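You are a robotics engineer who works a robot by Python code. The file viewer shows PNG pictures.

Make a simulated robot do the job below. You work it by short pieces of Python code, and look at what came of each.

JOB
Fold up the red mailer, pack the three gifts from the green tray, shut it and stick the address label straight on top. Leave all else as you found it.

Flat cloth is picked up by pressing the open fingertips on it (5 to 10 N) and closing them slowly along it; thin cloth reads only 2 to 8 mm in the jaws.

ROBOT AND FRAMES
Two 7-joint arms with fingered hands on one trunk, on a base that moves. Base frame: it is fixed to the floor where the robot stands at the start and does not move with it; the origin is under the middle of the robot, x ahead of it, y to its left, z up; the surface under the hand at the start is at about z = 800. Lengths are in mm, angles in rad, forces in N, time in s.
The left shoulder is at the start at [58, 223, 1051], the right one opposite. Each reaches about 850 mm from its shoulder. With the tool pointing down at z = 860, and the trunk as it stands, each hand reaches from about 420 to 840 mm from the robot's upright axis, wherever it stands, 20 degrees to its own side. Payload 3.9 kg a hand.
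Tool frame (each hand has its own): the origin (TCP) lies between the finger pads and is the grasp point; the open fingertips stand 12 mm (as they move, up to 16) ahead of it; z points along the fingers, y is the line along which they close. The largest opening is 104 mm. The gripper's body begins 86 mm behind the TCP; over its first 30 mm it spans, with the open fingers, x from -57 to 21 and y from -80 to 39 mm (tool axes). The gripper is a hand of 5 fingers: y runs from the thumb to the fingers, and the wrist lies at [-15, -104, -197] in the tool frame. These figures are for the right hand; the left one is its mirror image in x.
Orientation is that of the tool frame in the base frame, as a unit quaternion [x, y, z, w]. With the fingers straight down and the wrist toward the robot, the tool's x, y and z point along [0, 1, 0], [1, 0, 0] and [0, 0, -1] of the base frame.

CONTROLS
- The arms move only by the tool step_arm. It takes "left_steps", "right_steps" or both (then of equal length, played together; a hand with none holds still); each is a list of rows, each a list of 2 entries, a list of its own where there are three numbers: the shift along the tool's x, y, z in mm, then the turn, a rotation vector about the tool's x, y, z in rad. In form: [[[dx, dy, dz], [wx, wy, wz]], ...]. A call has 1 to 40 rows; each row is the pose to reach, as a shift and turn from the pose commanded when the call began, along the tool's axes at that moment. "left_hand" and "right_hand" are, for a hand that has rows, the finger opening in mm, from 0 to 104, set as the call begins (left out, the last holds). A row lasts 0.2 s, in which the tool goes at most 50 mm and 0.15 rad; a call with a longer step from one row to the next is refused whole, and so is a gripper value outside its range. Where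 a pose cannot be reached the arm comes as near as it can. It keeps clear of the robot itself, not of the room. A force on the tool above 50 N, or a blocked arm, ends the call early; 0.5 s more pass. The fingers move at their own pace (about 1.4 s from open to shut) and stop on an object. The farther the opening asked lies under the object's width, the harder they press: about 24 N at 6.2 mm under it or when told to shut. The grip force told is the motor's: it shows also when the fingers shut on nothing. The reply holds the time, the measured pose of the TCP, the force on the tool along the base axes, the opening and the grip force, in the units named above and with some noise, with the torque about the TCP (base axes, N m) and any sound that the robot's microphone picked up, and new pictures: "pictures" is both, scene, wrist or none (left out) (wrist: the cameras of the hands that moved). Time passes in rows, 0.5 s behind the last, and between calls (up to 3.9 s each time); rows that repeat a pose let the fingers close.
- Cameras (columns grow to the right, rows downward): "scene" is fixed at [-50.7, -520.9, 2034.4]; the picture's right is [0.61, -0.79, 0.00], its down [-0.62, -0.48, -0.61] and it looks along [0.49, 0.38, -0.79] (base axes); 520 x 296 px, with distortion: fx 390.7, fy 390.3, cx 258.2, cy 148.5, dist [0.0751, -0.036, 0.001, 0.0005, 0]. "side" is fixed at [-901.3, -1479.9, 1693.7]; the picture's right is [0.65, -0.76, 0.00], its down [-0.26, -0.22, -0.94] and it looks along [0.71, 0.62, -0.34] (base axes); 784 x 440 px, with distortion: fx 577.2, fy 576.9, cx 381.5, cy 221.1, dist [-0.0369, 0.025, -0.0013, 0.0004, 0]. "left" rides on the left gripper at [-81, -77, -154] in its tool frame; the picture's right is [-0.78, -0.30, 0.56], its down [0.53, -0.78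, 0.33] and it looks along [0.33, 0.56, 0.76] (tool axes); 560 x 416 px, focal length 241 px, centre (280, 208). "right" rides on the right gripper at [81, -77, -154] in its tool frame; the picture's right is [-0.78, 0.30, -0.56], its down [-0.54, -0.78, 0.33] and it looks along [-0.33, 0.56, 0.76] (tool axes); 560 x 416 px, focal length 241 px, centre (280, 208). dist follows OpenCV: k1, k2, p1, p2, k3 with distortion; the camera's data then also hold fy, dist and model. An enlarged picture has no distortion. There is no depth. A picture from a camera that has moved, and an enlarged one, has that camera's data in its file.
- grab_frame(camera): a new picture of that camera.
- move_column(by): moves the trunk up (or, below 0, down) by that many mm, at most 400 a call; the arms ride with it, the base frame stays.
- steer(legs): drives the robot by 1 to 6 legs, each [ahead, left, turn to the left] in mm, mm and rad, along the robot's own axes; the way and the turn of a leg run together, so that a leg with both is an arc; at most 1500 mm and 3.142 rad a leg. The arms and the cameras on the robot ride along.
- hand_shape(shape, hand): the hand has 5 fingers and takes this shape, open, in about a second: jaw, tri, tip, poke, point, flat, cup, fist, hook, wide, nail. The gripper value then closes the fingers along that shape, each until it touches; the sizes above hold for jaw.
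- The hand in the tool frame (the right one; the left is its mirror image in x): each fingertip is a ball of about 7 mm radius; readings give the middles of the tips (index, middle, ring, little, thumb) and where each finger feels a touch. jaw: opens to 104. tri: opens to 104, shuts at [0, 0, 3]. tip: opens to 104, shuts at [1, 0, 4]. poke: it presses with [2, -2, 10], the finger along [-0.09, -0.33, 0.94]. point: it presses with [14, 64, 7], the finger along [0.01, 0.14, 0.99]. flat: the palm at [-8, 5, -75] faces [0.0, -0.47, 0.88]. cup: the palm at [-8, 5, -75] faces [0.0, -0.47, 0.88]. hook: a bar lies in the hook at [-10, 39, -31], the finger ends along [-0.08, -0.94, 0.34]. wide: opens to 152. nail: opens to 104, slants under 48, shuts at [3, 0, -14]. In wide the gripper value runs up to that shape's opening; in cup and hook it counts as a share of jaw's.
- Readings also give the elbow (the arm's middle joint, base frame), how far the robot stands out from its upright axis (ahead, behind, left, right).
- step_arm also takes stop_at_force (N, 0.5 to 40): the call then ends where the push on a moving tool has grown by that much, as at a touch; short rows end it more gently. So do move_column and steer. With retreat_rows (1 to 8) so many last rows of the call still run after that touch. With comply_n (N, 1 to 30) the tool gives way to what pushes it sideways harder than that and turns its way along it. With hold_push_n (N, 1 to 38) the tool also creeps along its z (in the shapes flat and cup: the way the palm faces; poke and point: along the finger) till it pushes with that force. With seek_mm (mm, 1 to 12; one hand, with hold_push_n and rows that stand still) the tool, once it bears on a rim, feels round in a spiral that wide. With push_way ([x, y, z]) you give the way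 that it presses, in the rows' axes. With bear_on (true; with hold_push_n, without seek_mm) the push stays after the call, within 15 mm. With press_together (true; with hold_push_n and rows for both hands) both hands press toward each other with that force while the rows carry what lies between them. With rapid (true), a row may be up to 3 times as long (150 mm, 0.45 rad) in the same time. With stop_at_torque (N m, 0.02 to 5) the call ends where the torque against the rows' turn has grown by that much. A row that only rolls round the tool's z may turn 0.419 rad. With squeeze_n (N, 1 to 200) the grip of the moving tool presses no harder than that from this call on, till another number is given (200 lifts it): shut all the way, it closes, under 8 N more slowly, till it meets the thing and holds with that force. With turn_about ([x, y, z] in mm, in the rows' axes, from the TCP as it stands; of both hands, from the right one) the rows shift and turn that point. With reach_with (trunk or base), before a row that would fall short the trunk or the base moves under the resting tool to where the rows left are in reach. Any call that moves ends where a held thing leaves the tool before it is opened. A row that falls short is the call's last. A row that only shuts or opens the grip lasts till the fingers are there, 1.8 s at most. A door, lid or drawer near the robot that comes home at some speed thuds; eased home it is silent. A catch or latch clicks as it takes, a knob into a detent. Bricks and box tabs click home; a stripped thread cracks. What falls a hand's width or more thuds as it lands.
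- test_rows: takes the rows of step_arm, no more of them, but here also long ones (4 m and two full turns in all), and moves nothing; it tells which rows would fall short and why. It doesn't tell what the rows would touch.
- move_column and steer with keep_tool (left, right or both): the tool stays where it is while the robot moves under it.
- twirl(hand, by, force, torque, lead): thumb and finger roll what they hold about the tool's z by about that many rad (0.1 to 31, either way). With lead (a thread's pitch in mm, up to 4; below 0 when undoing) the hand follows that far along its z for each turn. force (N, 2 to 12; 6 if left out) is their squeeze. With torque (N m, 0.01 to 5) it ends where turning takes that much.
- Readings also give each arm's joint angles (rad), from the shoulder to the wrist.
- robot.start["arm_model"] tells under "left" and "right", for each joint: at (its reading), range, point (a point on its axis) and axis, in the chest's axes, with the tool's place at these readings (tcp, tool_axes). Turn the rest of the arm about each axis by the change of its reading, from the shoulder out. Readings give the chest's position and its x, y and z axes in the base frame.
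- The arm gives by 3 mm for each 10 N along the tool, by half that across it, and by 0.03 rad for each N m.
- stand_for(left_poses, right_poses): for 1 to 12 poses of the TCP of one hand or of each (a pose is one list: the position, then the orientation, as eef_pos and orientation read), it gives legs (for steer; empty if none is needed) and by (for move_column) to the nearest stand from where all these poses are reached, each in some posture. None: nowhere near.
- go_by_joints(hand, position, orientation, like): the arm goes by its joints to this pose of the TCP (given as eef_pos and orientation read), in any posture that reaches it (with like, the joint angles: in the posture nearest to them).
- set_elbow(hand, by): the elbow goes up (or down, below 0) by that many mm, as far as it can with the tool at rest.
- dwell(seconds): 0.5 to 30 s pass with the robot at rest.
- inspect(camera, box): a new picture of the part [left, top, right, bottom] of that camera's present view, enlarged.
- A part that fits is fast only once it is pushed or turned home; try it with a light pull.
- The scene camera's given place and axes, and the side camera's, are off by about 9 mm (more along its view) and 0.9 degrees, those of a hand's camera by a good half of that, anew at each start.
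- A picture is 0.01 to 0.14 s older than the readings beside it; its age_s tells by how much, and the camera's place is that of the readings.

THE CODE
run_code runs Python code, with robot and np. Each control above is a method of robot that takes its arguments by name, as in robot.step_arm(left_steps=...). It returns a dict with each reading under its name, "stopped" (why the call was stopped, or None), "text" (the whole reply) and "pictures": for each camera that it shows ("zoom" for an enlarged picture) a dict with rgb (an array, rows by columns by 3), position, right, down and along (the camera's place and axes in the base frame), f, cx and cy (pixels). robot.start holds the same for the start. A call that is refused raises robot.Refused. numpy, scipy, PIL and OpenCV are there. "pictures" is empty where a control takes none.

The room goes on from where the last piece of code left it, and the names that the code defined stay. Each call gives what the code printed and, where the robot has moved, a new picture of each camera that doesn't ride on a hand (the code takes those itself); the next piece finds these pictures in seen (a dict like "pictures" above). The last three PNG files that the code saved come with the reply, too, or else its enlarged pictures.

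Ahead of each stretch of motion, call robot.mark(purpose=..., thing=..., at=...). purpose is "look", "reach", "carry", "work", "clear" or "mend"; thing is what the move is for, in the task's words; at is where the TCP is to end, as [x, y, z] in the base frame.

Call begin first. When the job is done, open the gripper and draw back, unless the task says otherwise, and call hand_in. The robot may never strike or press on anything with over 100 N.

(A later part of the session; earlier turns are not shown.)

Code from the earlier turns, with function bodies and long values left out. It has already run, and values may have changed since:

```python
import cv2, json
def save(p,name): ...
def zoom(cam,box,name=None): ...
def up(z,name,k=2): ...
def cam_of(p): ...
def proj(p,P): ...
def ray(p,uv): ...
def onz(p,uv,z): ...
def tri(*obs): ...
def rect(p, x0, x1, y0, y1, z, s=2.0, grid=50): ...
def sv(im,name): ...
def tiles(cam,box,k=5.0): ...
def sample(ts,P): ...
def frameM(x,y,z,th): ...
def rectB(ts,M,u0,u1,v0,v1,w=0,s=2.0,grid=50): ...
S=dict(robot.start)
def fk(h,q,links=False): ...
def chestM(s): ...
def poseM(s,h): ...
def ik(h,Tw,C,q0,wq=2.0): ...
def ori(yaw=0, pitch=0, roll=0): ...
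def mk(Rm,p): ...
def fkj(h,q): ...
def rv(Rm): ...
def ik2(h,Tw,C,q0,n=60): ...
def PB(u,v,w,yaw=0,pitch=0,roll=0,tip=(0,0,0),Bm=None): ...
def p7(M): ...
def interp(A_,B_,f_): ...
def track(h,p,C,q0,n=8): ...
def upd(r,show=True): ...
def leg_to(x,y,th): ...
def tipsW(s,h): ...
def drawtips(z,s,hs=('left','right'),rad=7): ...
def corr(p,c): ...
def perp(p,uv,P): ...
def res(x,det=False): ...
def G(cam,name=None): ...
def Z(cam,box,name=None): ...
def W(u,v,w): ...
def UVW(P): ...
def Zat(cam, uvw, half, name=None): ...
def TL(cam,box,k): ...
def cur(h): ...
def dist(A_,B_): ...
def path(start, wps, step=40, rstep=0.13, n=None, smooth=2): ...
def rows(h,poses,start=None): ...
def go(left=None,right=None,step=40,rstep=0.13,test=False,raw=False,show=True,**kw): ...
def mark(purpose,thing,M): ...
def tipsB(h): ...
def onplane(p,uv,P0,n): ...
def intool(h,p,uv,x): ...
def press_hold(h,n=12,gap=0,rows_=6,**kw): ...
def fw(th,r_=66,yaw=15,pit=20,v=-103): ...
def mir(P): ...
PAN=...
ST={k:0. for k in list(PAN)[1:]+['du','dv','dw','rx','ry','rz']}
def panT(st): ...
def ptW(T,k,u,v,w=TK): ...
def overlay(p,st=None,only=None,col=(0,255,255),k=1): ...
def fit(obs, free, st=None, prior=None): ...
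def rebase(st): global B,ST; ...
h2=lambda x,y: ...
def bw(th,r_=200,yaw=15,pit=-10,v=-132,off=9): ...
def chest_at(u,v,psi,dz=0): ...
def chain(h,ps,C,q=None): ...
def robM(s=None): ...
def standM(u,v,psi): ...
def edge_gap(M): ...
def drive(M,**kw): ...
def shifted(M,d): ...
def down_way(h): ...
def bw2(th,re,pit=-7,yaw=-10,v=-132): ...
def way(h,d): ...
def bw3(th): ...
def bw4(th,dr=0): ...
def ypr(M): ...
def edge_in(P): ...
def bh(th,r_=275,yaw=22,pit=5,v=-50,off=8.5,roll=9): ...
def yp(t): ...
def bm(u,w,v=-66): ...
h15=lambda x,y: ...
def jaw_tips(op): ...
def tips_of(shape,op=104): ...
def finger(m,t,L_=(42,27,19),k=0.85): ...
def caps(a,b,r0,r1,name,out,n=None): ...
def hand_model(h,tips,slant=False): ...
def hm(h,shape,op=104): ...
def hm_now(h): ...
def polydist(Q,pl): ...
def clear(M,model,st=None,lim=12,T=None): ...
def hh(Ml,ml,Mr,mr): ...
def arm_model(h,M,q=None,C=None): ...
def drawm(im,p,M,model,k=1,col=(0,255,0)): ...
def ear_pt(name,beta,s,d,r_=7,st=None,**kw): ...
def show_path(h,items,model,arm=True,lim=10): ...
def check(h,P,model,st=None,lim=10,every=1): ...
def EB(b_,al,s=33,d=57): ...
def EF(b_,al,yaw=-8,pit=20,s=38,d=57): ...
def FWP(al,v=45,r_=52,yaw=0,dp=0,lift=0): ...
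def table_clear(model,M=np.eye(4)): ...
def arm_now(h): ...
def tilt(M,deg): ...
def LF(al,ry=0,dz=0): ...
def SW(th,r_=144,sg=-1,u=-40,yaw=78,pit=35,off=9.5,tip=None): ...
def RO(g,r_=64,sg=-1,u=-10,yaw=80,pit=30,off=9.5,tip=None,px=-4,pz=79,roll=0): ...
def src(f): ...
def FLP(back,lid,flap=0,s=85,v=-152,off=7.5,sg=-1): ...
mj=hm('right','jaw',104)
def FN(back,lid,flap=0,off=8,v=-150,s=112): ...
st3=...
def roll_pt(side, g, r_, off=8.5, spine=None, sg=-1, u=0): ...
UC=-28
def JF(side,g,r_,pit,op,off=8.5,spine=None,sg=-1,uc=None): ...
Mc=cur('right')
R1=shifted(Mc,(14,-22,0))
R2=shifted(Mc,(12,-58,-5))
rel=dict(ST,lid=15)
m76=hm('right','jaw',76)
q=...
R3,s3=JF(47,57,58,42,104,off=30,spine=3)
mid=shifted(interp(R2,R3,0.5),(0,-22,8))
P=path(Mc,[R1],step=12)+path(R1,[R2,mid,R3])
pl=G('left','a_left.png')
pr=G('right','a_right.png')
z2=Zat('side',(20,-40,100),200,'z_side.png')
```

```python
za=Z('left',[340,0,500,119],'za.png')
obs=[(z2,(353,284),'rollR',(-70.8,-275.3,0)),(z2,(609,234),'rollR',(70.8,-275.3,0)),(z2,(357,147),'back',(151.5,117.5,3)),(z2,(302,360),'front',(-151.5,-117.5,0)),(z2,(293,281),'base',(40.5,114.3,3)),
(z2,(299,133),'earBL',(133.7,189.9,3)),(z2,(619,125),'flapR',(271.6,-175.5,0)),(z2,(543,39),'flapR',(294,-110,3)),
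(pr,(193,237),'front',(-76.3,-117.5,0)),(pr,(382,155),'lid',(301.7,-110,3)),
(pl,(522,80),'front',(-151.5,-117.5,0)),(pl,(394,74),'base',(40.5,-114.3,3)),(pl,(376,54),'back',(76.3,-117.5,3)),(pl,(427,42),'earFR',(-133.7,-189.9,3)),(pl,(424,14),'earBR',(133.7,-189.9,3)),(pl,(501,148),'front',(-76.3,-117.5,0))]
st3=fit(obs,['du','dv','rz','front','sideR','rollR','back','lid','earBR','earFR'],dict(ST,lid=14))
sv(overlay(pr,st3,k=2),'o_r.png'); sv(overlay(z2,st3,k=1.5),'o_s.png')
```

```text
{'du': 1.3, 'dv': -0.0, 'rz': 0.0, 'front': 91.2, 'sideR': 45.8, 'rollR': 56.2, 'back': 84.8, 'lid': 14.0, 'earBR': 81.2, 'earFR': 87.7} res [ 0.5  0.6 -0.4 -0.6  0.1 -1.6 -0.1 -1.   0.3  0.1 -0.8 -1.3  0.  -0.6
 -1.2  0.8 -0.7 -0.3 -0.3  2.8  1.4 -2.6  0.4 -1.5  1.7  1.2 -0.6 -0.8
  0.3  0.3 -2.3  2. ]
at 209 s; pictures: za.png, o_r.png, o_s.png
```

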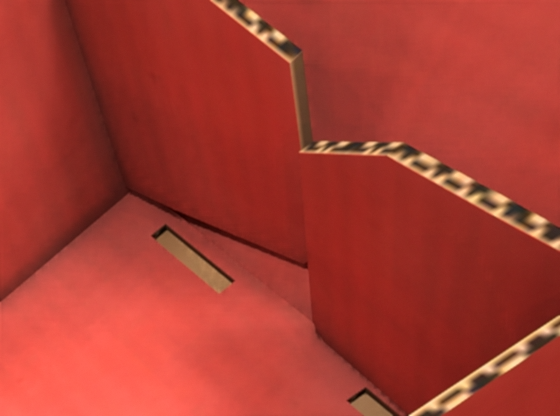

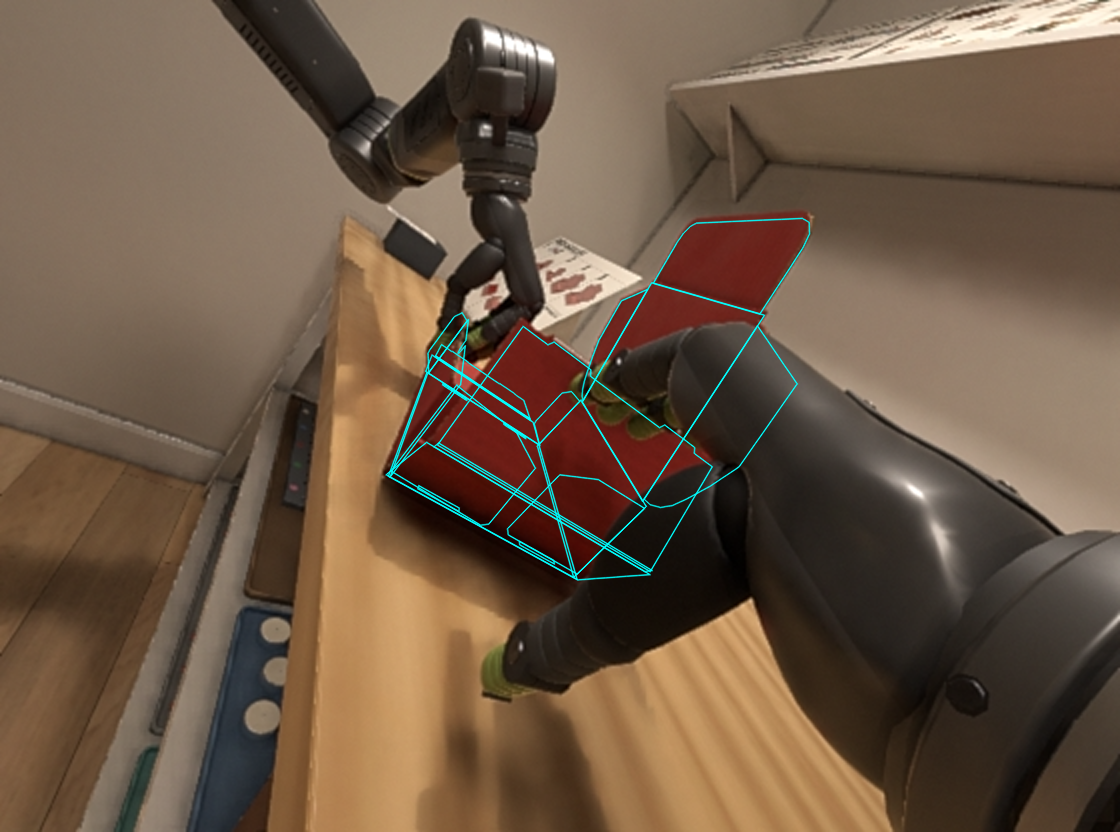

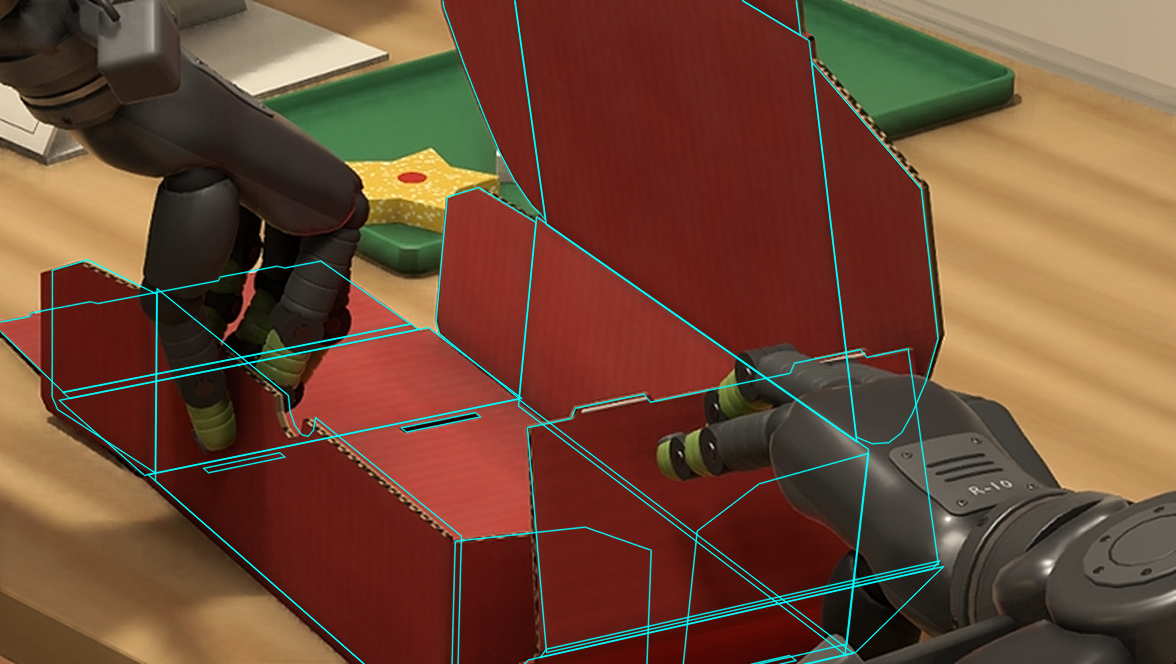

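```python
rebase(st3); Gl=np.linalg.inv(panT(ST)['front'])@cur('left')
def JB(side,g,r_,tw,off=8.5,gap=0,spine=None,sg=-1,uc=None):
    # fingers on the roll-over, thumb outside the side wall at height tw; gives pose, opening, state
    uc=UC if uc is None else uc
    p,s_=roll_pt(side,g,r_,off,spine,sg); n='R' if sg<0 else 'L'
    t_=UVW(ptW(panT(s_),'side'+n,0,sg*(120.5+tw-1.5),-7-gap))
    dv=-sg*(p[1]-t_[1]); dw=p[2]-t_[2]; D=np.hypot(dv,dw); op=D-15; t=tips_of('jaw',max(op,0))
    pit=np.degrees(np.arctan2(dw,dv))+np.degrees(np.arctan2(t[1][2]-t[4][2],t[1][1]-t[4][1]))
    return PB(uc,t_[1],t_[2],-sg*90,pit,0,tip=(0,t[4][1],t[4][2])),op,s_,pit
for op in(104,76,55,40,20,0): print(op,np.round(tips_of('jaw',op),0).tolist())
items=[JF(46,59,57,42,76,spine=3),JF(62,66,57,41,76,spine=3),JF(78,74,57,39,76,spine=3),JF(89,86,57,36,76,spine=5)]
show_path('right',[(i,M,dict(s_,earFR=90,earBR=90)) for i,(M,s_) in enumerate(items)],m76,arm=False,lim=12)
for g,tw in[(100,38),(120,36),(140,33),(160,30),(180,27)]:
    M,op,s_,pit=JB(90,g,55,tw); s_.update(earFR=90,earBR=90)
    print(g,'op',round(op),'pit',round(pit),UVW(M[:3,3]).round(0),clear(M,hm('right','jaw',op),s_,lim=12),hh(cur('left'),hm_now('left'),M,hm('right','jaw',op)))
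```

```text
B [ 581.4 -276.5  800.6] -22.88
104 [[6.0, 59.0, 3.0], [-11.0, 59.0, 4.0], [-28.0, 60.0, 0.0], [-43.0, 57.0, -19.0], [0.0, -60.0, 2.0]]
76 [[6.0, 45.0, 3.0], [-11.0, 45.0, 4.0], [-28.0, 46.0, 0.0], [-43.0, 44.0, -17.0], [0.0, -46.0, 2.0]]
55 [[6.0, 34.0, 3.0], [-11.0, 34.0, 4.0], [-28.0, 36.0, 0.0], [-43.0, 35.0, -16.0], [0.0, -36.0, 2.0]]
40 [[6.0, 27.0, 4.0], [-11.0, 27.0, 4.0], [-27.0, 28.0, 0.0], [-42.0, 28.0, -15.0], [0.0, -28.0, 3.0]]
20 [[6.0, 17.0, 4.0], [-11.0, 17.0, 4.0], [-27.0, 18.0, 0.0], [-42.0, 19.0, -13.0], [0.0, -18.0, 3.0]]
0 [[6.0, 7.0, 4.0], [-11.0, 7.0, 4.0], [-27.0, 8.0, 0.0], [-42.0, 10.0, -12.0], [0.0, -8.0, 3.0]]
0 ik 0 q4 1.5 q6 -1.5 {'rollR': (0, 'middle3'), 'table*': (4, 'elbow')}
1 ik 0 q4 1.6 q6 -1.4 {'rollR': (0, 'middle3'), 'table*': (1, 'elbow')}
2 ik 0 q4 1.6 q6 -1.4 {'rollR': (0, 'middle3'), 'table*': (-4, 'elbow')}
3 ik 0 q4 1.6 q6 -1.3 {'sideR': (9, 'thumb3'), 'rollR': (0, 'middle3'), 'table*': (-8, 'elbow')}
100 op 64 pit 35 [-28. -98.  63.] {'earFR': (2, 'thumb3'), 'sideR': (-1, 'thumb3'), 'rollR': (0, 'middle3')} (81, 'index1', 'middle2')
120 op 54 pit 24 [-28. -98.  52.] {'earFR': (2, 'thumb3'), 'sideR': (-1, 'thumb3'), 'rollR': (0, 'middle3')} (79, 'index1', 'middle2')
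140 op 41 pit 13 [ -28. -102.   42.] {'earFR': (2, 'thumb3'), 'sideR': (-1, 'thumb3'), 'spineR': (11, 'thumb2'), 'rollR': (0, 'middle3')} (79, 'index1', 'middle1')
160 op 26 pit 3 [ -28. -108.   34.] {'earFR': (2, 'thumb3'), 'sideR': (-1, 'thumb3'), 'spineR': (7, 'thumb1'), 'rollR': (0, 'middle3')} (85, 'index1', 'middle1')
180 op 9 pit -9 [ -28. -116.   28.] {'earFR': (2, 'thumb3'), 'earBR': (7, 'ring3'), 'sideR': (-1, 'thumb3'), 'spineR': (3, 'thumb1'), 'rollR': (0, 'middle3')} (95, 'index1', 'middle1')
at 209 s; pictures: none, as the robot has not moved
```

```python
M100,op,s_,pit=JB(90,102,55,38,gap=1); print(op,pit)
w=[JF(46,59,57,42,op,spine=3)[0],JF(62,67,57,42,op,spine=3)[0],JF(77,77,57,42,op,spine=3)[0],JF(87,88,56,40,op,spine=5)[0],M100]
mo=hm('right','jaw',op)
for M,(sd,g) in zip(w,[(46,59),(62,67),(77,77),(87,88),(90,102)]): print(clear(M,mo,dict(ST,sideR=sd,spineR=3,rollR=g-3,earFR=90,earBR=90)))
P=path(cur('right'),w,step=17)
print(len(P))
mark('work','right side wall and roll-over flap',M100)
go(right=P+[M100],raw=True,right_hand=float(op))
pl=G('left','a_left.png'); pr=G('right','a_right.png'); z2=Zat('side',(20,-60,70),160,'z_side.png')
```

```text
63.71398709755506 33.717379149346804
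{'rollR': (0, 'middle3')}
{'rollR': (0, 'middle3')}
{'sideR': (6, 'thumb3'), 'spineR': (9, 'thumb3'), 'rollR': (0, 'middle3')}
{'earFR': (4, 'thumb3'), 'sideR': (-2, 'thumb3'), 'rollR': (0, 'middle3')}
{'earFR': (3, 'thumb3'), 'sideR': (0, 'thumb3'), 'rollR': (0, 'middle3')}
11
t 211.3 stopped: None
  l uvw [-71.9  47.   53.3] F [-1.4  1.5  5.9] w 0.0 g 14.5 q [1.42, 0.22, -1.19, 1.82, 0.78, -1.7, 1.1]
  r uvw [-27.7 -98.8  61.9] F [ 0.4 -1.1  2.4] w 64.1 g 0.1 q [0.73, 0.76, -0.24, 1.64, 1.92, -1.32, -0.99]
  > left_touch: [[-7.1, -3.2, 4.3], [10.5, -2.4, 4.0], [27.6, -4.5, -0.1], -, [-0.3, -5.7, 2.6]]
  > right_touch: [[6.3, 34.9, 8.2], [-12.8, 37.4, 11.7], -, -, -]
  > right joints allow a turn about the tool's z of: [3.491, -2.269]
  > stops so far: 1, the hardest at 50 N
at 211 s; pictures: scene, side, a_left.png, a_right.png, z_side.png
```

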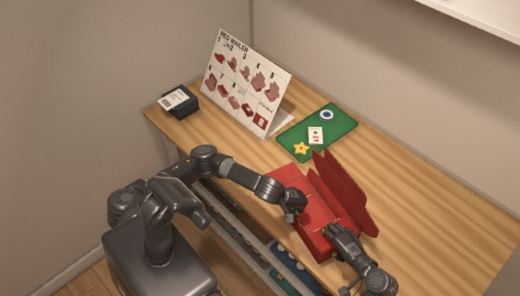

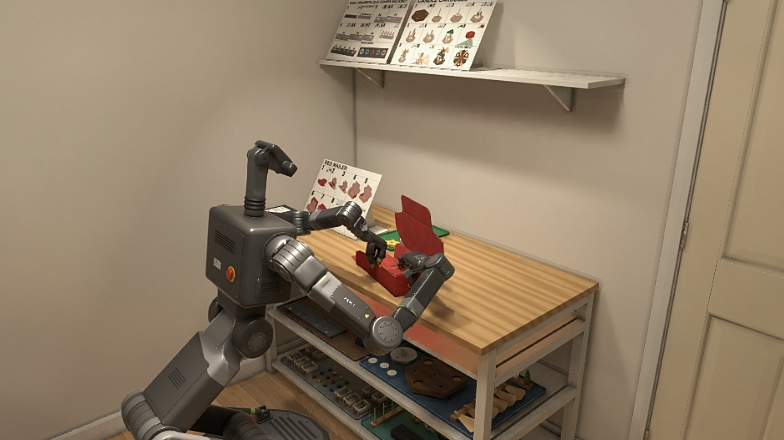

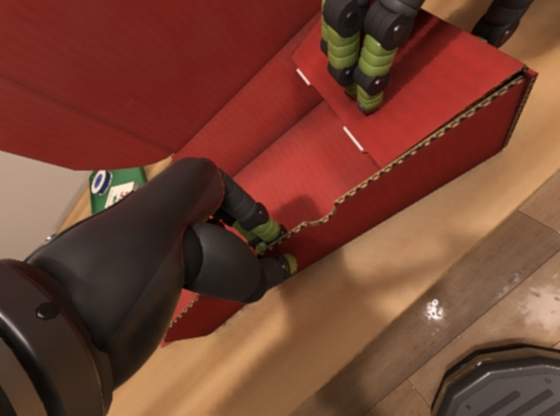

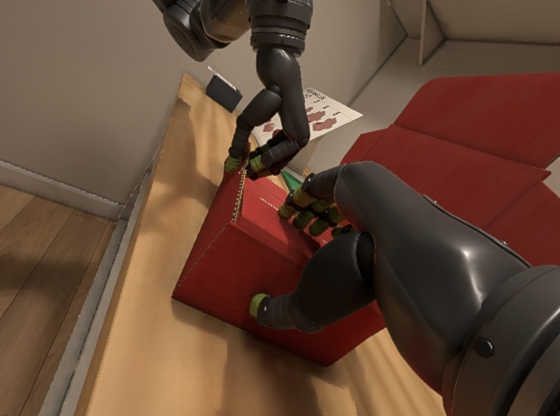

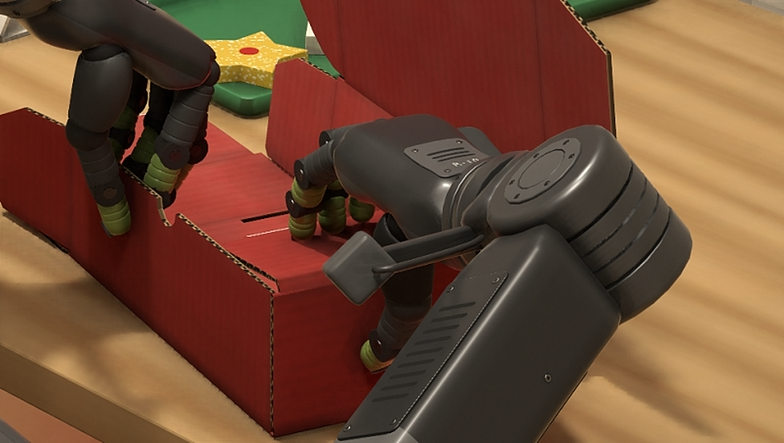

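```python
za=Z('left',[430,20,560,117],'za.png'); zb=Z('right',[190,140,330,244],'zb.png'); zc=Z('left',[270,20,430,190],'zc.png')
```

```text
at 211 s; pictures: za.png, zb.png, zc.png
```

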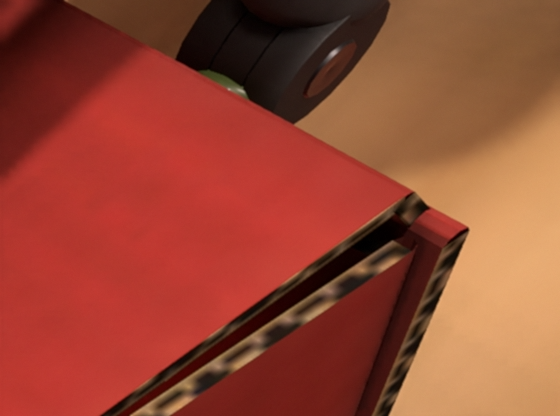

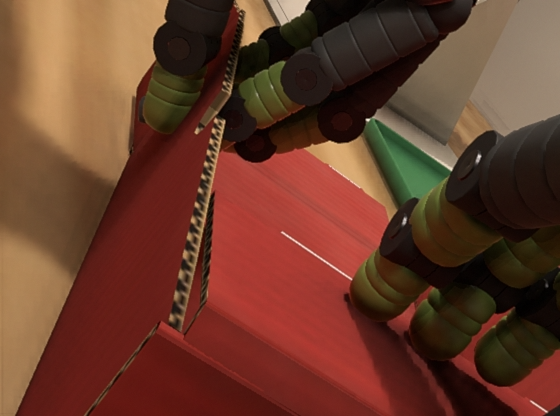

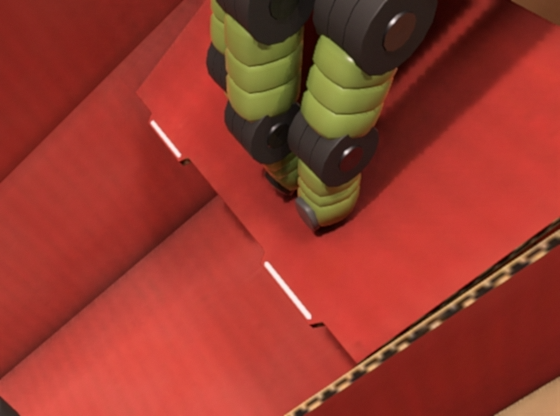

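```python
for g,r_,tw in[(123,54,36),(143,53,34),(161,51,32)]:
    M,op,s_,pit=JB(90,g,r_,tw,gap=0.5); print(g,round(op),round(pit))
    mark('work','right roll-over flap',M)
    r=go(right=path(cur('right'),[M],n=2),raw=True,right_hand=float(op))
    F=np.array(S['right_force'])
    if r['stopped'] or np.linalg.norm(F)>16: break
pl=G('left','a_left.png'); pr=G('right','a_right.png'); z2=Zat('side',(20,-60,70),160,'z_side.png')
```

```text
123 52 23
t 212.2 stopped: None
  l uvw [-71.8  46.9  53.3] F [-0.5  1.3  4.3] w 0.0 g 14.7 q [1.42, 0.22, -1.19, 1.82, 0.78, -1.7, 1.1]
  r uvw [-28.  -99.   51.1] F [-0.2 -1.7  2. ] w 55.8 g 4.7 q [0.84, 0.78, -0.36, 1.67, 1.78, -1.37, -0.88]
  > left_touch: [[-7.1, -3.0, 3.9], [11.2, -2.4, 3.5], [28.8, -3.8, 0.1], -, [-0.4, -6.6, 1.8]]
  > right_touch: [[5.6, 32.4, 9.1], [-10.6, 31.7, 8.2], -, -, [0.0, -27.7, 6.2]]
  > right joints allow a turn about the tool's z of: [3.316, -2.443]
  > stops so far: 1, the hardest at 50 N
143 39 12
t 213.4 stopped: None
  l uvw [-71.8  46.6  53.2] F [-1.6  0.2  4. ] w 0.0 g 15.1 q [1.42, 0.22, -1.19, 1.82, 0.78, -1.7, 1.1]
  r uvw [ -27.9 -103.    43.5] F [-0.2 -1.1  2.1] w 42.2 g 6.7 q [0.92, 0.79, -0.46, 1.7, 1.66, -1.44, -0.78]
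  > left_touch: [[-5.9, -2.6, 4.0], [11.1, -3.5, 3.1], [27.0, -4.1, 0.0], -, [0.0, -6.4, 1.9]]
  > right_touch: [[5.8, 24.3, 7.4], [-10.4, 24.2, 6.7], -, -, [-0.2, -19.7, 4.1]]
  > right joints allow a turn about the tool's z of: [3.316, -2.443]
  > stops so far: 1, the hardest at 50 N
161 25 5
t 214.7 stopped: None
  l uvw [-71.7  47.5  53.1] F [-0.3  2.5  3.7] w 0.0 g 14.8 q [1.42, 0.22, -1.19, 1.82, 0.78, -1.7, 1.1]
  r uvw [ -28.6 -111.8   36.9] F [ 1.5 -4.8  5.8] w 26.9 g 16.7 q [0.99, 0.79, -0.53, 1.7, 1.58, -1.51, -0.72]
  > left_touch: [[-6.7, -3.1, 3.5], [10.0, -3.2, 3.3], [27.3, -3.8, 0.1], -, [0.0, -5.5, 1.5]]
  > right_touch: [[5.7, 13.1, 3.8], [-11.7, 12.9, 4.3], -, -, [0.0, -9.8, 1.8]]
  > right joints allow a turn about the tool's z of: [3.316, -2.443]
  > stops so far: 1, the hardest at 50 N
at 215 s; pictures: scene, side, a_left.png, a_right.png, z_side.png
```

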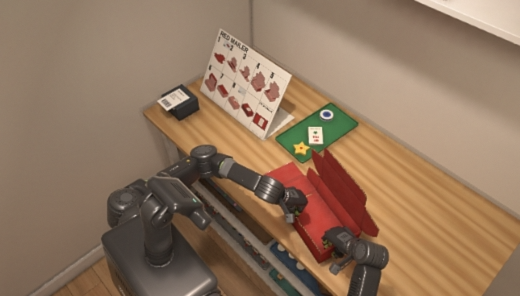

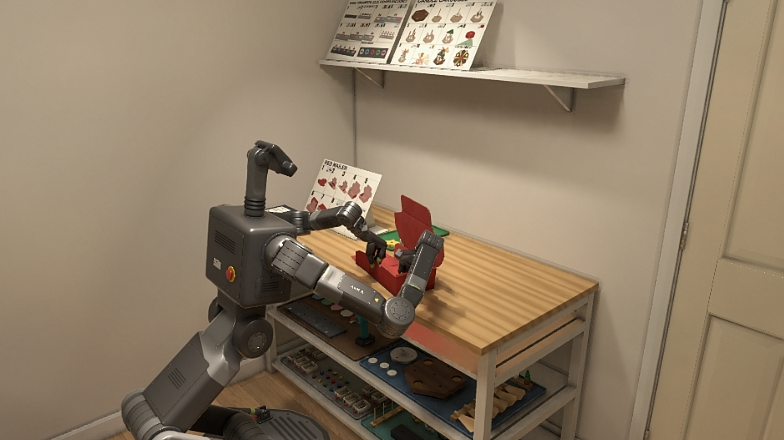

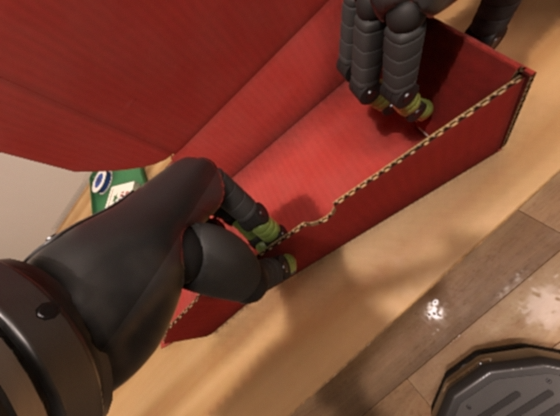

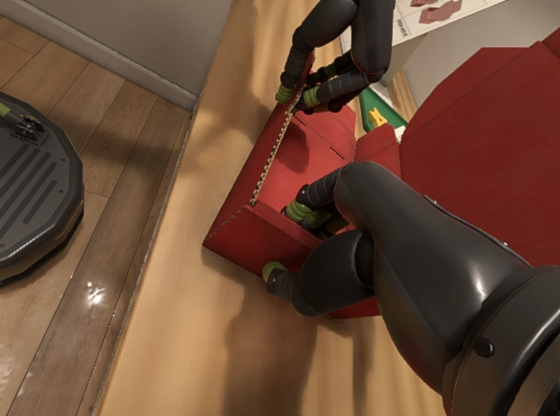

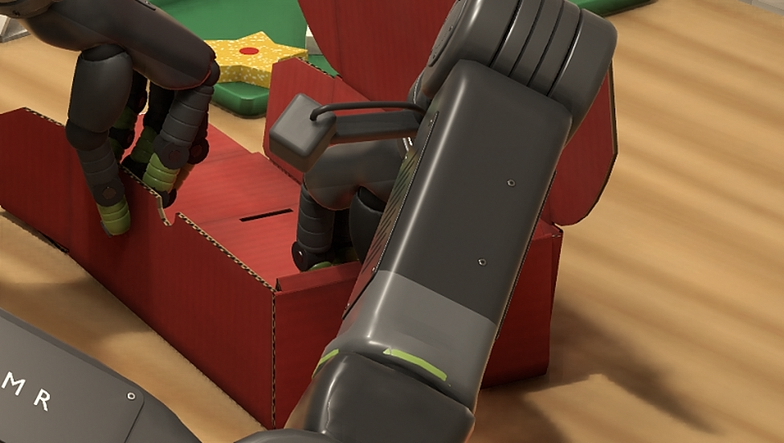

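```python
za=Z('left',[360,60,480,149],'za.png'); zb=Z('right',[210,170,330,259],'zb.png'); zc=Z('left',[450,30,550,104],'zc.png'); print(tipsB('right').round(1))
```

```text
[[ -35.1  -93.9   36.2]
 [ -17.3  -92.9   35.5]
 [  -2.4  -86.    39.1]
 [  13.4  -91.5   49.9]
 [ -28.4 -126.7   34.9]]
at 215 s; pictures: za.png, zb.png, zc.png
```

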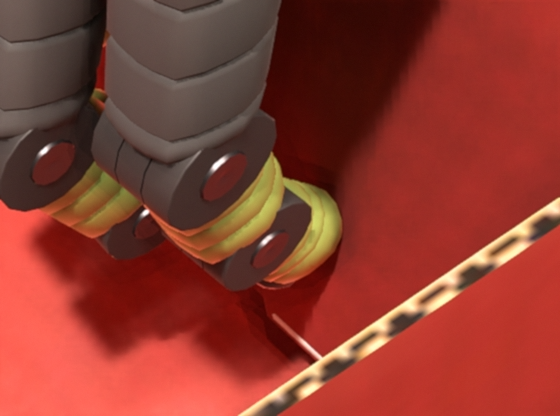

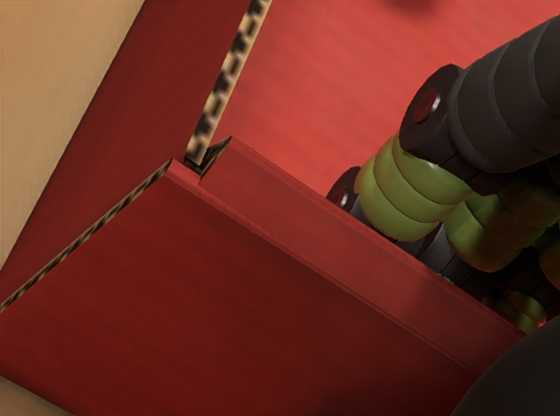

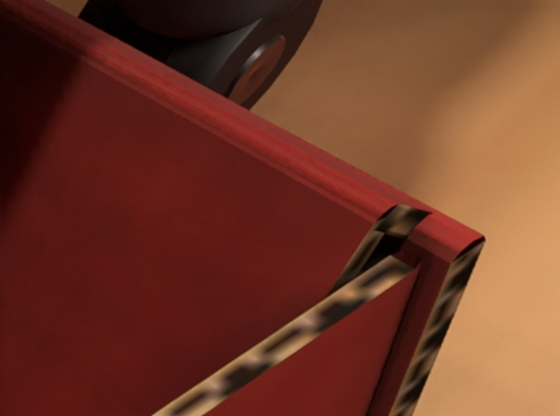

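```python
M=PB(UC,-115.5,34,90,0,0)
mark('work','right roll-over flap',M)
r=go(right=path(cur('right'),[M],n=2)+[M]*3,raw=True,right_hand=0,squeeze_n=200)
print(tipsB('right').round(1))
za=Z('left',[360,60,480,149],'za.png'); zb=Z('right',[210,170,330,259],'zb.png'); zc=Z('left',[450,30,550,104],'zc.png')
```

```text
t 215.9 stopped: None
  l uvw [-70.4  48.2  52.6] F [-1.1  3.   5. ] w 0.0 g 14.9 q [1.42, 0.22, -1.19, 1.82, 0.78, -1.7, 1.1]
  r uvw [ -27.3 -114.9   35.2] F [-0.4 -5.   6.4] w 19.9 g 24.2 q [1.03, 0.78, -0.57, 1.7, 1.54, -1.55, -0.7]
  > left_touch: [[-6.1, -2.1, 3.7], [10.9, -2.2, 3.1], [26.0, -3.9, -0.2], -, [0.2, -5.8, 2.3]]
  > right_touch: [[5.9, 11.9, 4.4], [-10.1, 11.0, 3.1], [-27.5, 10.1, 0.4], -, [-0.4, -6.6, 1.2]]
  > right joints allow a turn about the tool's z of: [3.316, -2.443]
  > stops so far: 1, the hardest at 50 N
[[ -32.5  -99.9   32.8]
 [ -17.6  -99.1   33. ]
 [  -0.3  -98.6   36.3]
 [  15.1  -99.7   47.6]
 [ -27.8 -126.2   34.5]]
at 216 s; pictures: scene, side, za.png, zb.png, zc.png
```

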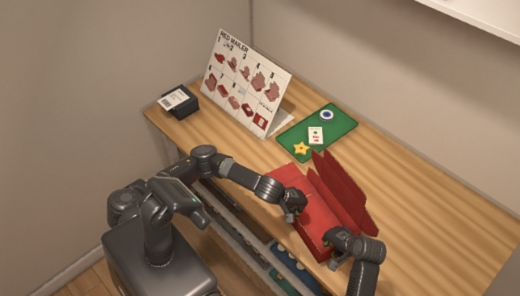

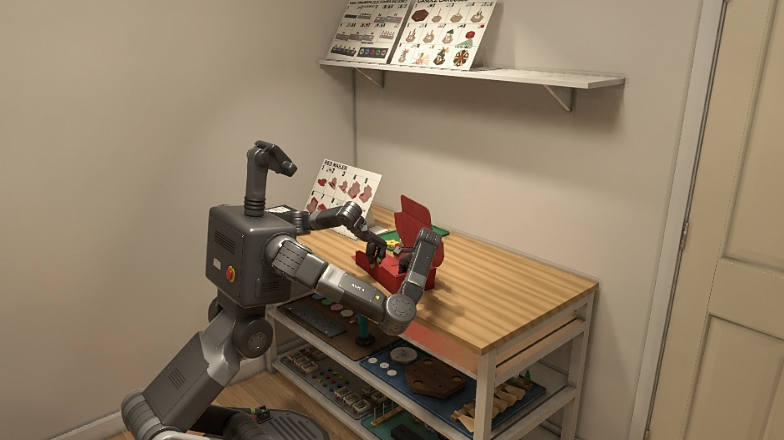

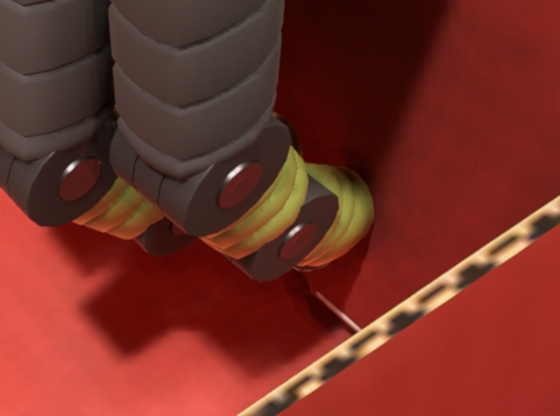

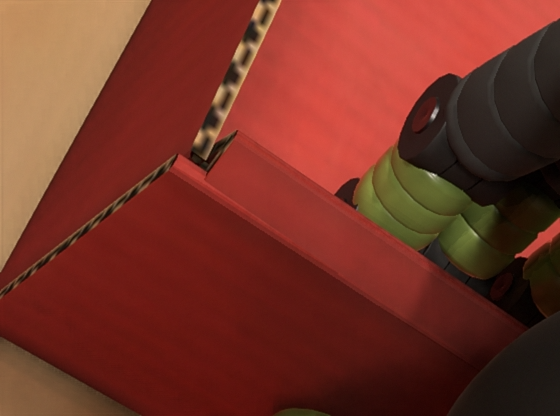

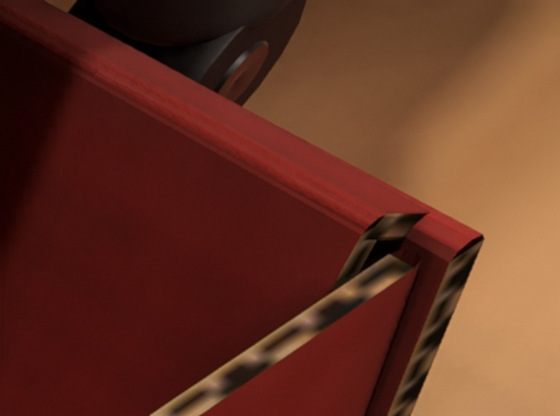

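```python
pl=G('left'); pr=G('right','a_right.png'); z2=Zat('side',(20,-60,70),160,'z_side.png'); z4=Zat('scene',(40,-60,70),130,'z_scene.png')
```

```text
at 216 s; pictures: a_right.png, z_side.png, z_scene.png
```

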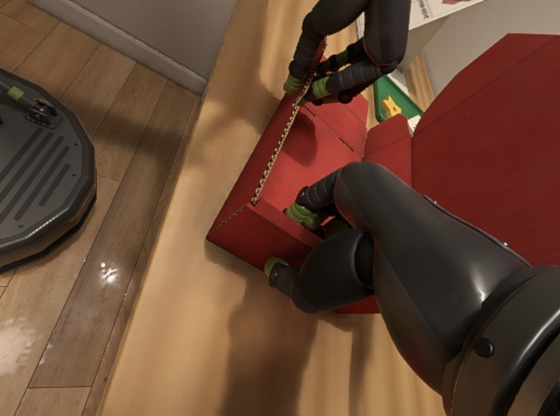

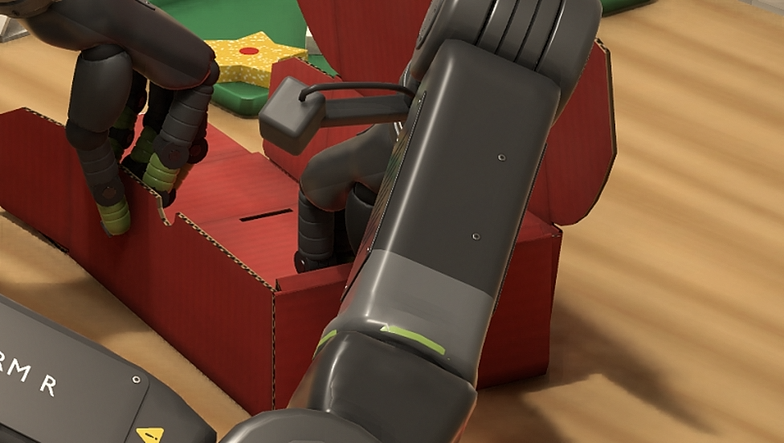

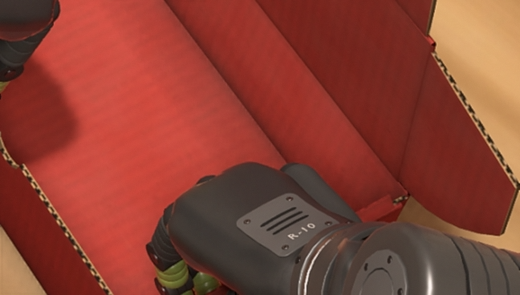

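```python
z5=Zat('side',(70,-118,45),70,'z_side2.png'); z6=Zat('scene',(70,-118,70),30,'z_scene2.png')
print(z5['f'],z6['f'])
sv(overlay(z5,dict(ST,sideR=90,spineR=72,rollR=98,earBR=90,earFR=90),k=1.5),'o_s.png')
```

```text
4030.3 2750.0
at 216 s; pictures: z_side2.png, z_scene2.png, o_s.png
```

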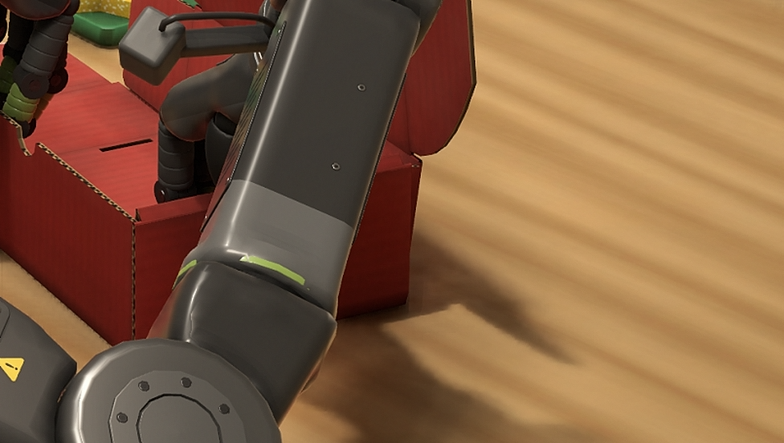

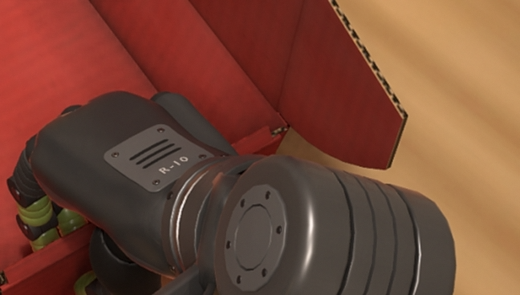

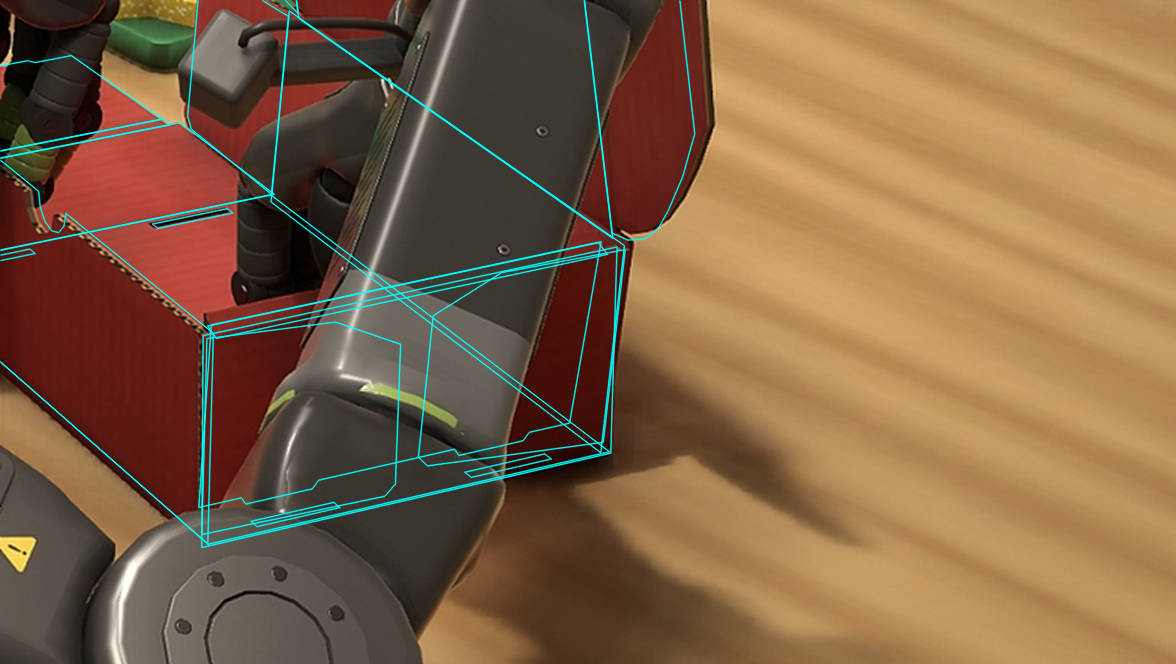

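```python
obs=[(z6,(407,115),'flapR',(271.6,-175.5,0)),(z6,(391,169),'flapR',(217.4,-175.5,1.5)),(z6,(289,128),'back',(151.5,-117.5,0)),(z6,(277,150),'sideR',(77.8,-196.4,0)),
(z5,(408,303),'sideR',(77.8,-120.5,0)),(z5,(421,160),'back',(151.5,-117.5,0)),(z5,(476,84),'flapR',(217.4,-175.5,0)),(z5,(134,222),'sideR',(-77.8,-196.4,0)),(z5,(126,145),'base',(40.5,114.3,3)),
(pr,(206,238),'sideR',(-77.8,-120.5,0)),(pr,(248,204),'sideR',(-77.8,-196.4,0)),(pr,(412,139),'lid',(151.5,110,3)),(pr,(363,160),'back',(76.3,117.5,3)),
(zb,(239,131),'rollR',(-73.3,-202.6,0)),(zc,(383,213),'rollR',(-73.3,-202.6,0)),(zc,(484,238),'sideR',(-77.8,-196.4,0)),(zc,(419,264),'front',(-151.5,-117.5,0))]
st4=fit(obs,['du','dv','rz','front','sideR','spineR','back','lid'],dict(ST,sideR=90,spineR=70,rollR=100,earBR=90,earFR=90))
print(S['right_touch'],S['right_moment'])
```

```text
{'du': -0.0, 'dv': 1.7, 'rz': -0.7, 'front': 89.7, 'sideR': 89.1, 'spineR': 37.0, 'back': 83.0, 'lid': 11.8} res [ 1.9  1.  -1.4  1.4  0.6 -0.6  2.6 -2.9 -0.9  0.5  0.3  1.2 -0.2  0.
 -0.3  1.5  1.8 -0.6 -1.8 -1.4 -1.   0.4 -1.5  0.7 -2.3 -1.7  0.3 -0.5
 -1.  -1.1 -0.3 -1.1 -1.   1.7]
[[5.9, 11.9, 4.4], [-10.1, 11.0, 3.1], [-27.5, 10.1, 0.4], None, [-0.4, -6.6, 1.2]] [0.0, -0.01, 0.04]
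at 216 s; pictures: none, as the robot has not moved
```

```python
def corner_draw(p,st_,names,k=1):
    T=panT(st_); im=np.ascontiguousarray(p['rgb']).copy()
    for n,col in names:
        pl_=PAN[n][3]
        for w_ in(0,3):
            P=np.array([ptW(T,n,u,v,w_) for u,v in pl_])
            for a_,b_ in zip(P,np.roll(P,-1,0)):
                uv=proj(p,np.linspace(a_,b_,8))
                if np.abs(uv).max()<2e4: cv2.polylines(im,[np.round(uv*8).astype(np.int32)],False,col,1,cv2.LINE_AA,3)
    return im
ze=Z('left',[495,48,545,85]); zf=Z('right',[232,184,282,221])
nm=[('sideR',(0,255,255)),('spineR',(255,255,0)),('rollR',(0,255,0))]
ims=[np.hstack([p['rgb']]+[corner_draw(p,dict(st4,spineR=a,rollR=170-a),nm) for a in(40,65)]) for p in(ze,zf)]
sv(np.vstack(ims),'cmp.png')
```

```text
at 216 s; pictures: cmp.png
```

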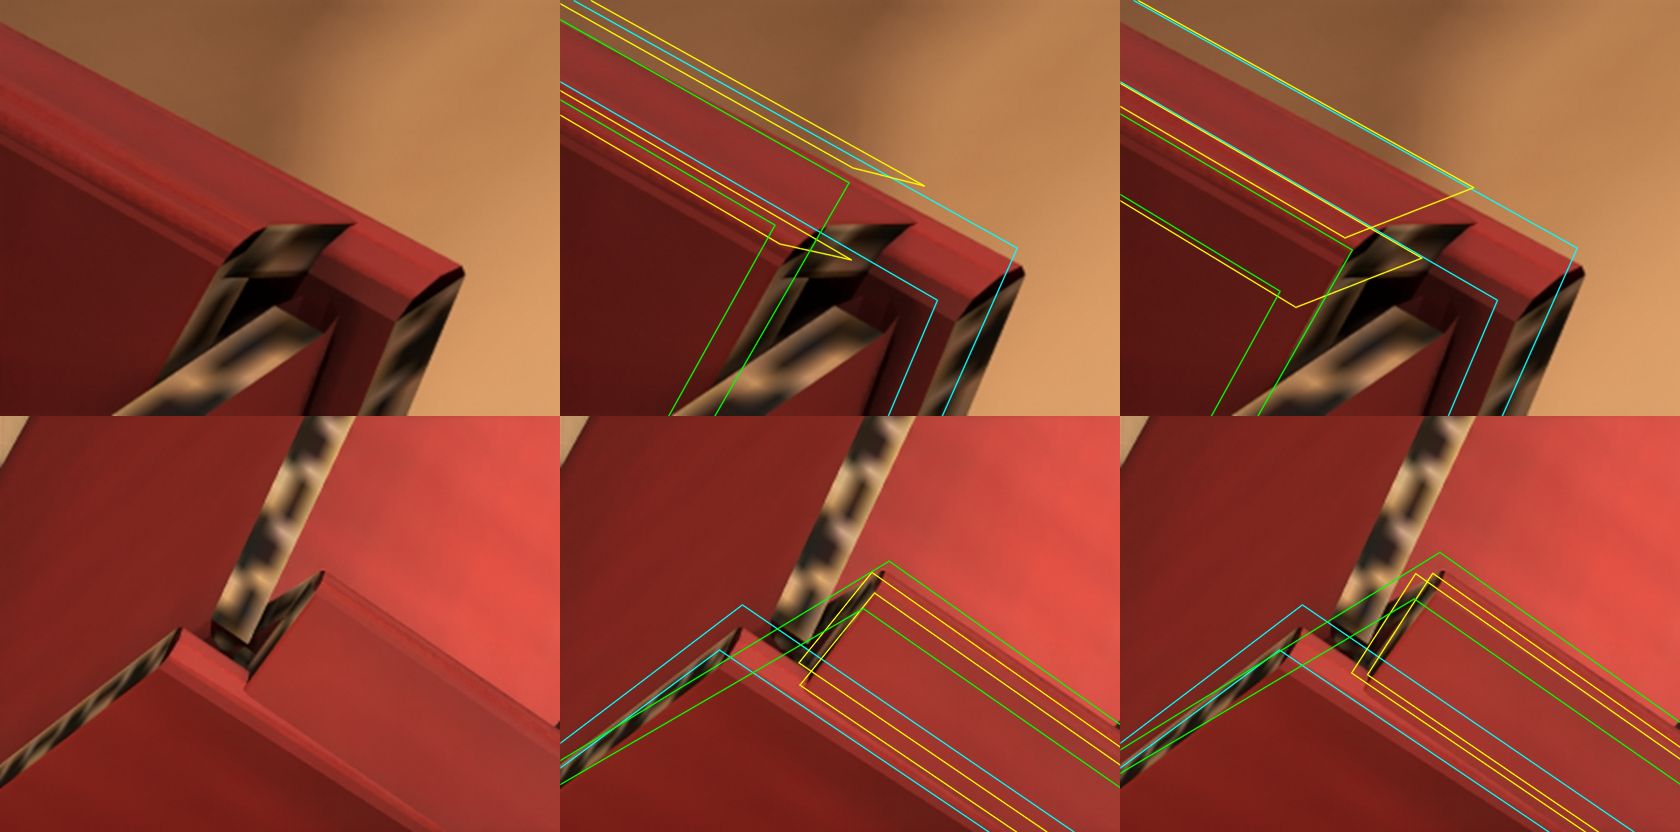

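```python
M=PB(UC,-118,20,90,-4,0)
mark('work','right roll-over flap',M)
r=go(right=path(cur('right'),[M],n=5)+[M]*2,raw=True,stop_at_force=30)
print(tipsB('right').round(1))
za=Z('left',[360,60,480,149],'za.png'); zb=Z('right',[210,150,330,239],'zb.png'); zc=Z('left',[480,38,555,94],'zc.png')
```

```text
t 217.5 stopped: None
  l uvw [-70.9  48.3  52.7] F [1.2 1.4 5. ] w 0.0 g 15.2 q [1.42, 0.22, -1.19, 1.81, 0.78, -1.7, 1.1]
  r uvw [ -25.9 -115.8   32.3] F [ 0.4 -3.4 26. ] w 19.6 g 23.4 q [1.06, 0.77, -0.61, 1.69, 1.5, -1.58, -0.68]
  > left_touch: [[-6.8, -1.2, 3.5], [10.9, -3.9, 4.1], [27.6, -2.9, -0.3], -, [0.8, -5.4, 2.1]]
  > right_touch: [[4.5, 9.9, 3.4], [-11.0, 9.0, 3.2], [-26.8, 9.1, -0.3], -, [0.1, -5.1, 0.0]]
  > right joints allow a turn about the tool's z of: [3.316, -2.443]
  > stops so far: 1, the hardest at 50 N
[[ -31.5 -102.2   29.1]
 [ -15.2 -101.7   29.7]
 [   0.8 -100.7   32.8]
 [  16.4  -99.8   43.8]
 [ -26.  -125.5   32.5]]
at 218 s; pictures: scene, side, za.png, zb.png, zc.png
```

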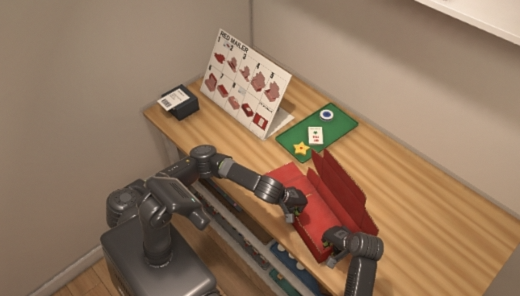

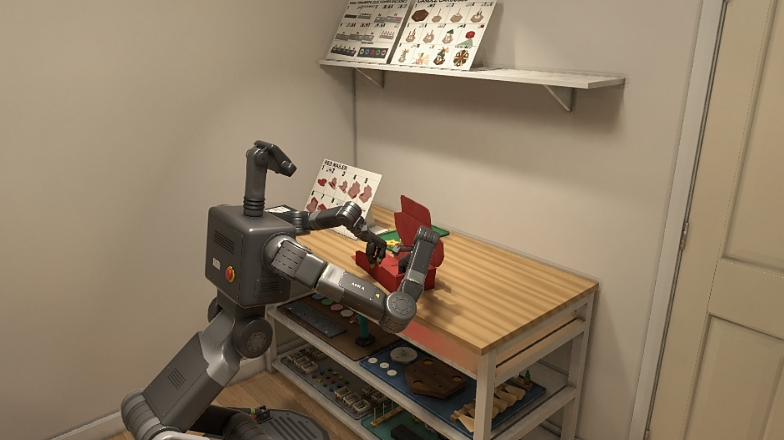

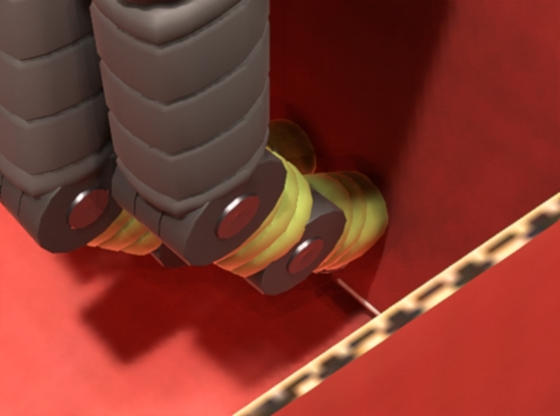

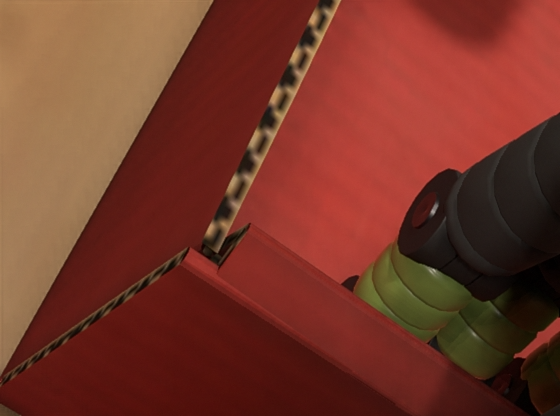

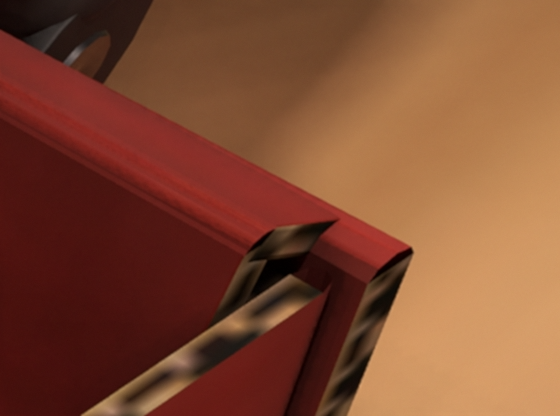

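```python
print(ypr(cur('right')),UVW(cur('right')[:3,3]))
Mc=cur('right'); th=np.array([0,-6,1.]); pt=UVW(Mc[:3,:3]@th+Mc[:3,3])
M=PB(pt[0],pt[1]-0.5,pt[2]-2,90,-15,0,tip=th)
mark('work','right roll-over flap',M)
r=go(right=path(cur('right'),[M],n=6)+[M]*2,raw=True,stop_at_force=14)
print(tipsB('right').round(1),S['right_moment'])
za=Z('left',[360,60,480,149],'za.png'); zb=Z('right',[210,150,330,239],'zb.png'); zc=Z('left',[480,38,555,94],'zc.png')
```

```text
[90.3 -3.1 -0.4] [ -25.93402541 -115.82270884   32.3       ]
t 219.4 stopped: None
  l uvw [-72.6  47.7  52.1] F [0.4 2.  2.9] w 0.0 g 15.0 q [1.42, 0.22, -1.19, 1.82, 0.78, -1.7, 1.1]
  r uvw [ -27.4 -114.6   28.1] F [ 0.4 -0.8 25.7] w 17.8 g 23.9 q [1.17, 0.7, -0.73, 1.67, 1.38, -1.71, -0.59]
  > left_touch: [[-4.8, -2.4, 3.5], [11.7, -3.1, 4.4], [27.5, -3.4, 0.0], -, [0.5, -4.9, 1.9]]
  > right_touch: [[5.5, 7.9, 2.5], [-11.8, 9.0, 6.1], -, -, [0.5, -6.9, 0.0]]
  > right joints allow a turn about the tool's z of: [2.269, -2.443]
  > stops so far: 1, the hardest at 50 N
[[ -32.3 -104.2   24.3]
 [ -15.8 -102.3   22.5]
 [  -0.3 -101.3   26.1]
 [  15.2  -96.9   35.7]
 [ -27.5 -126.4   30.8]] [0.16, -0.03, 0.0]
at 219 s; pictures: scene, side, za.png, zb.png, zc.png
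```

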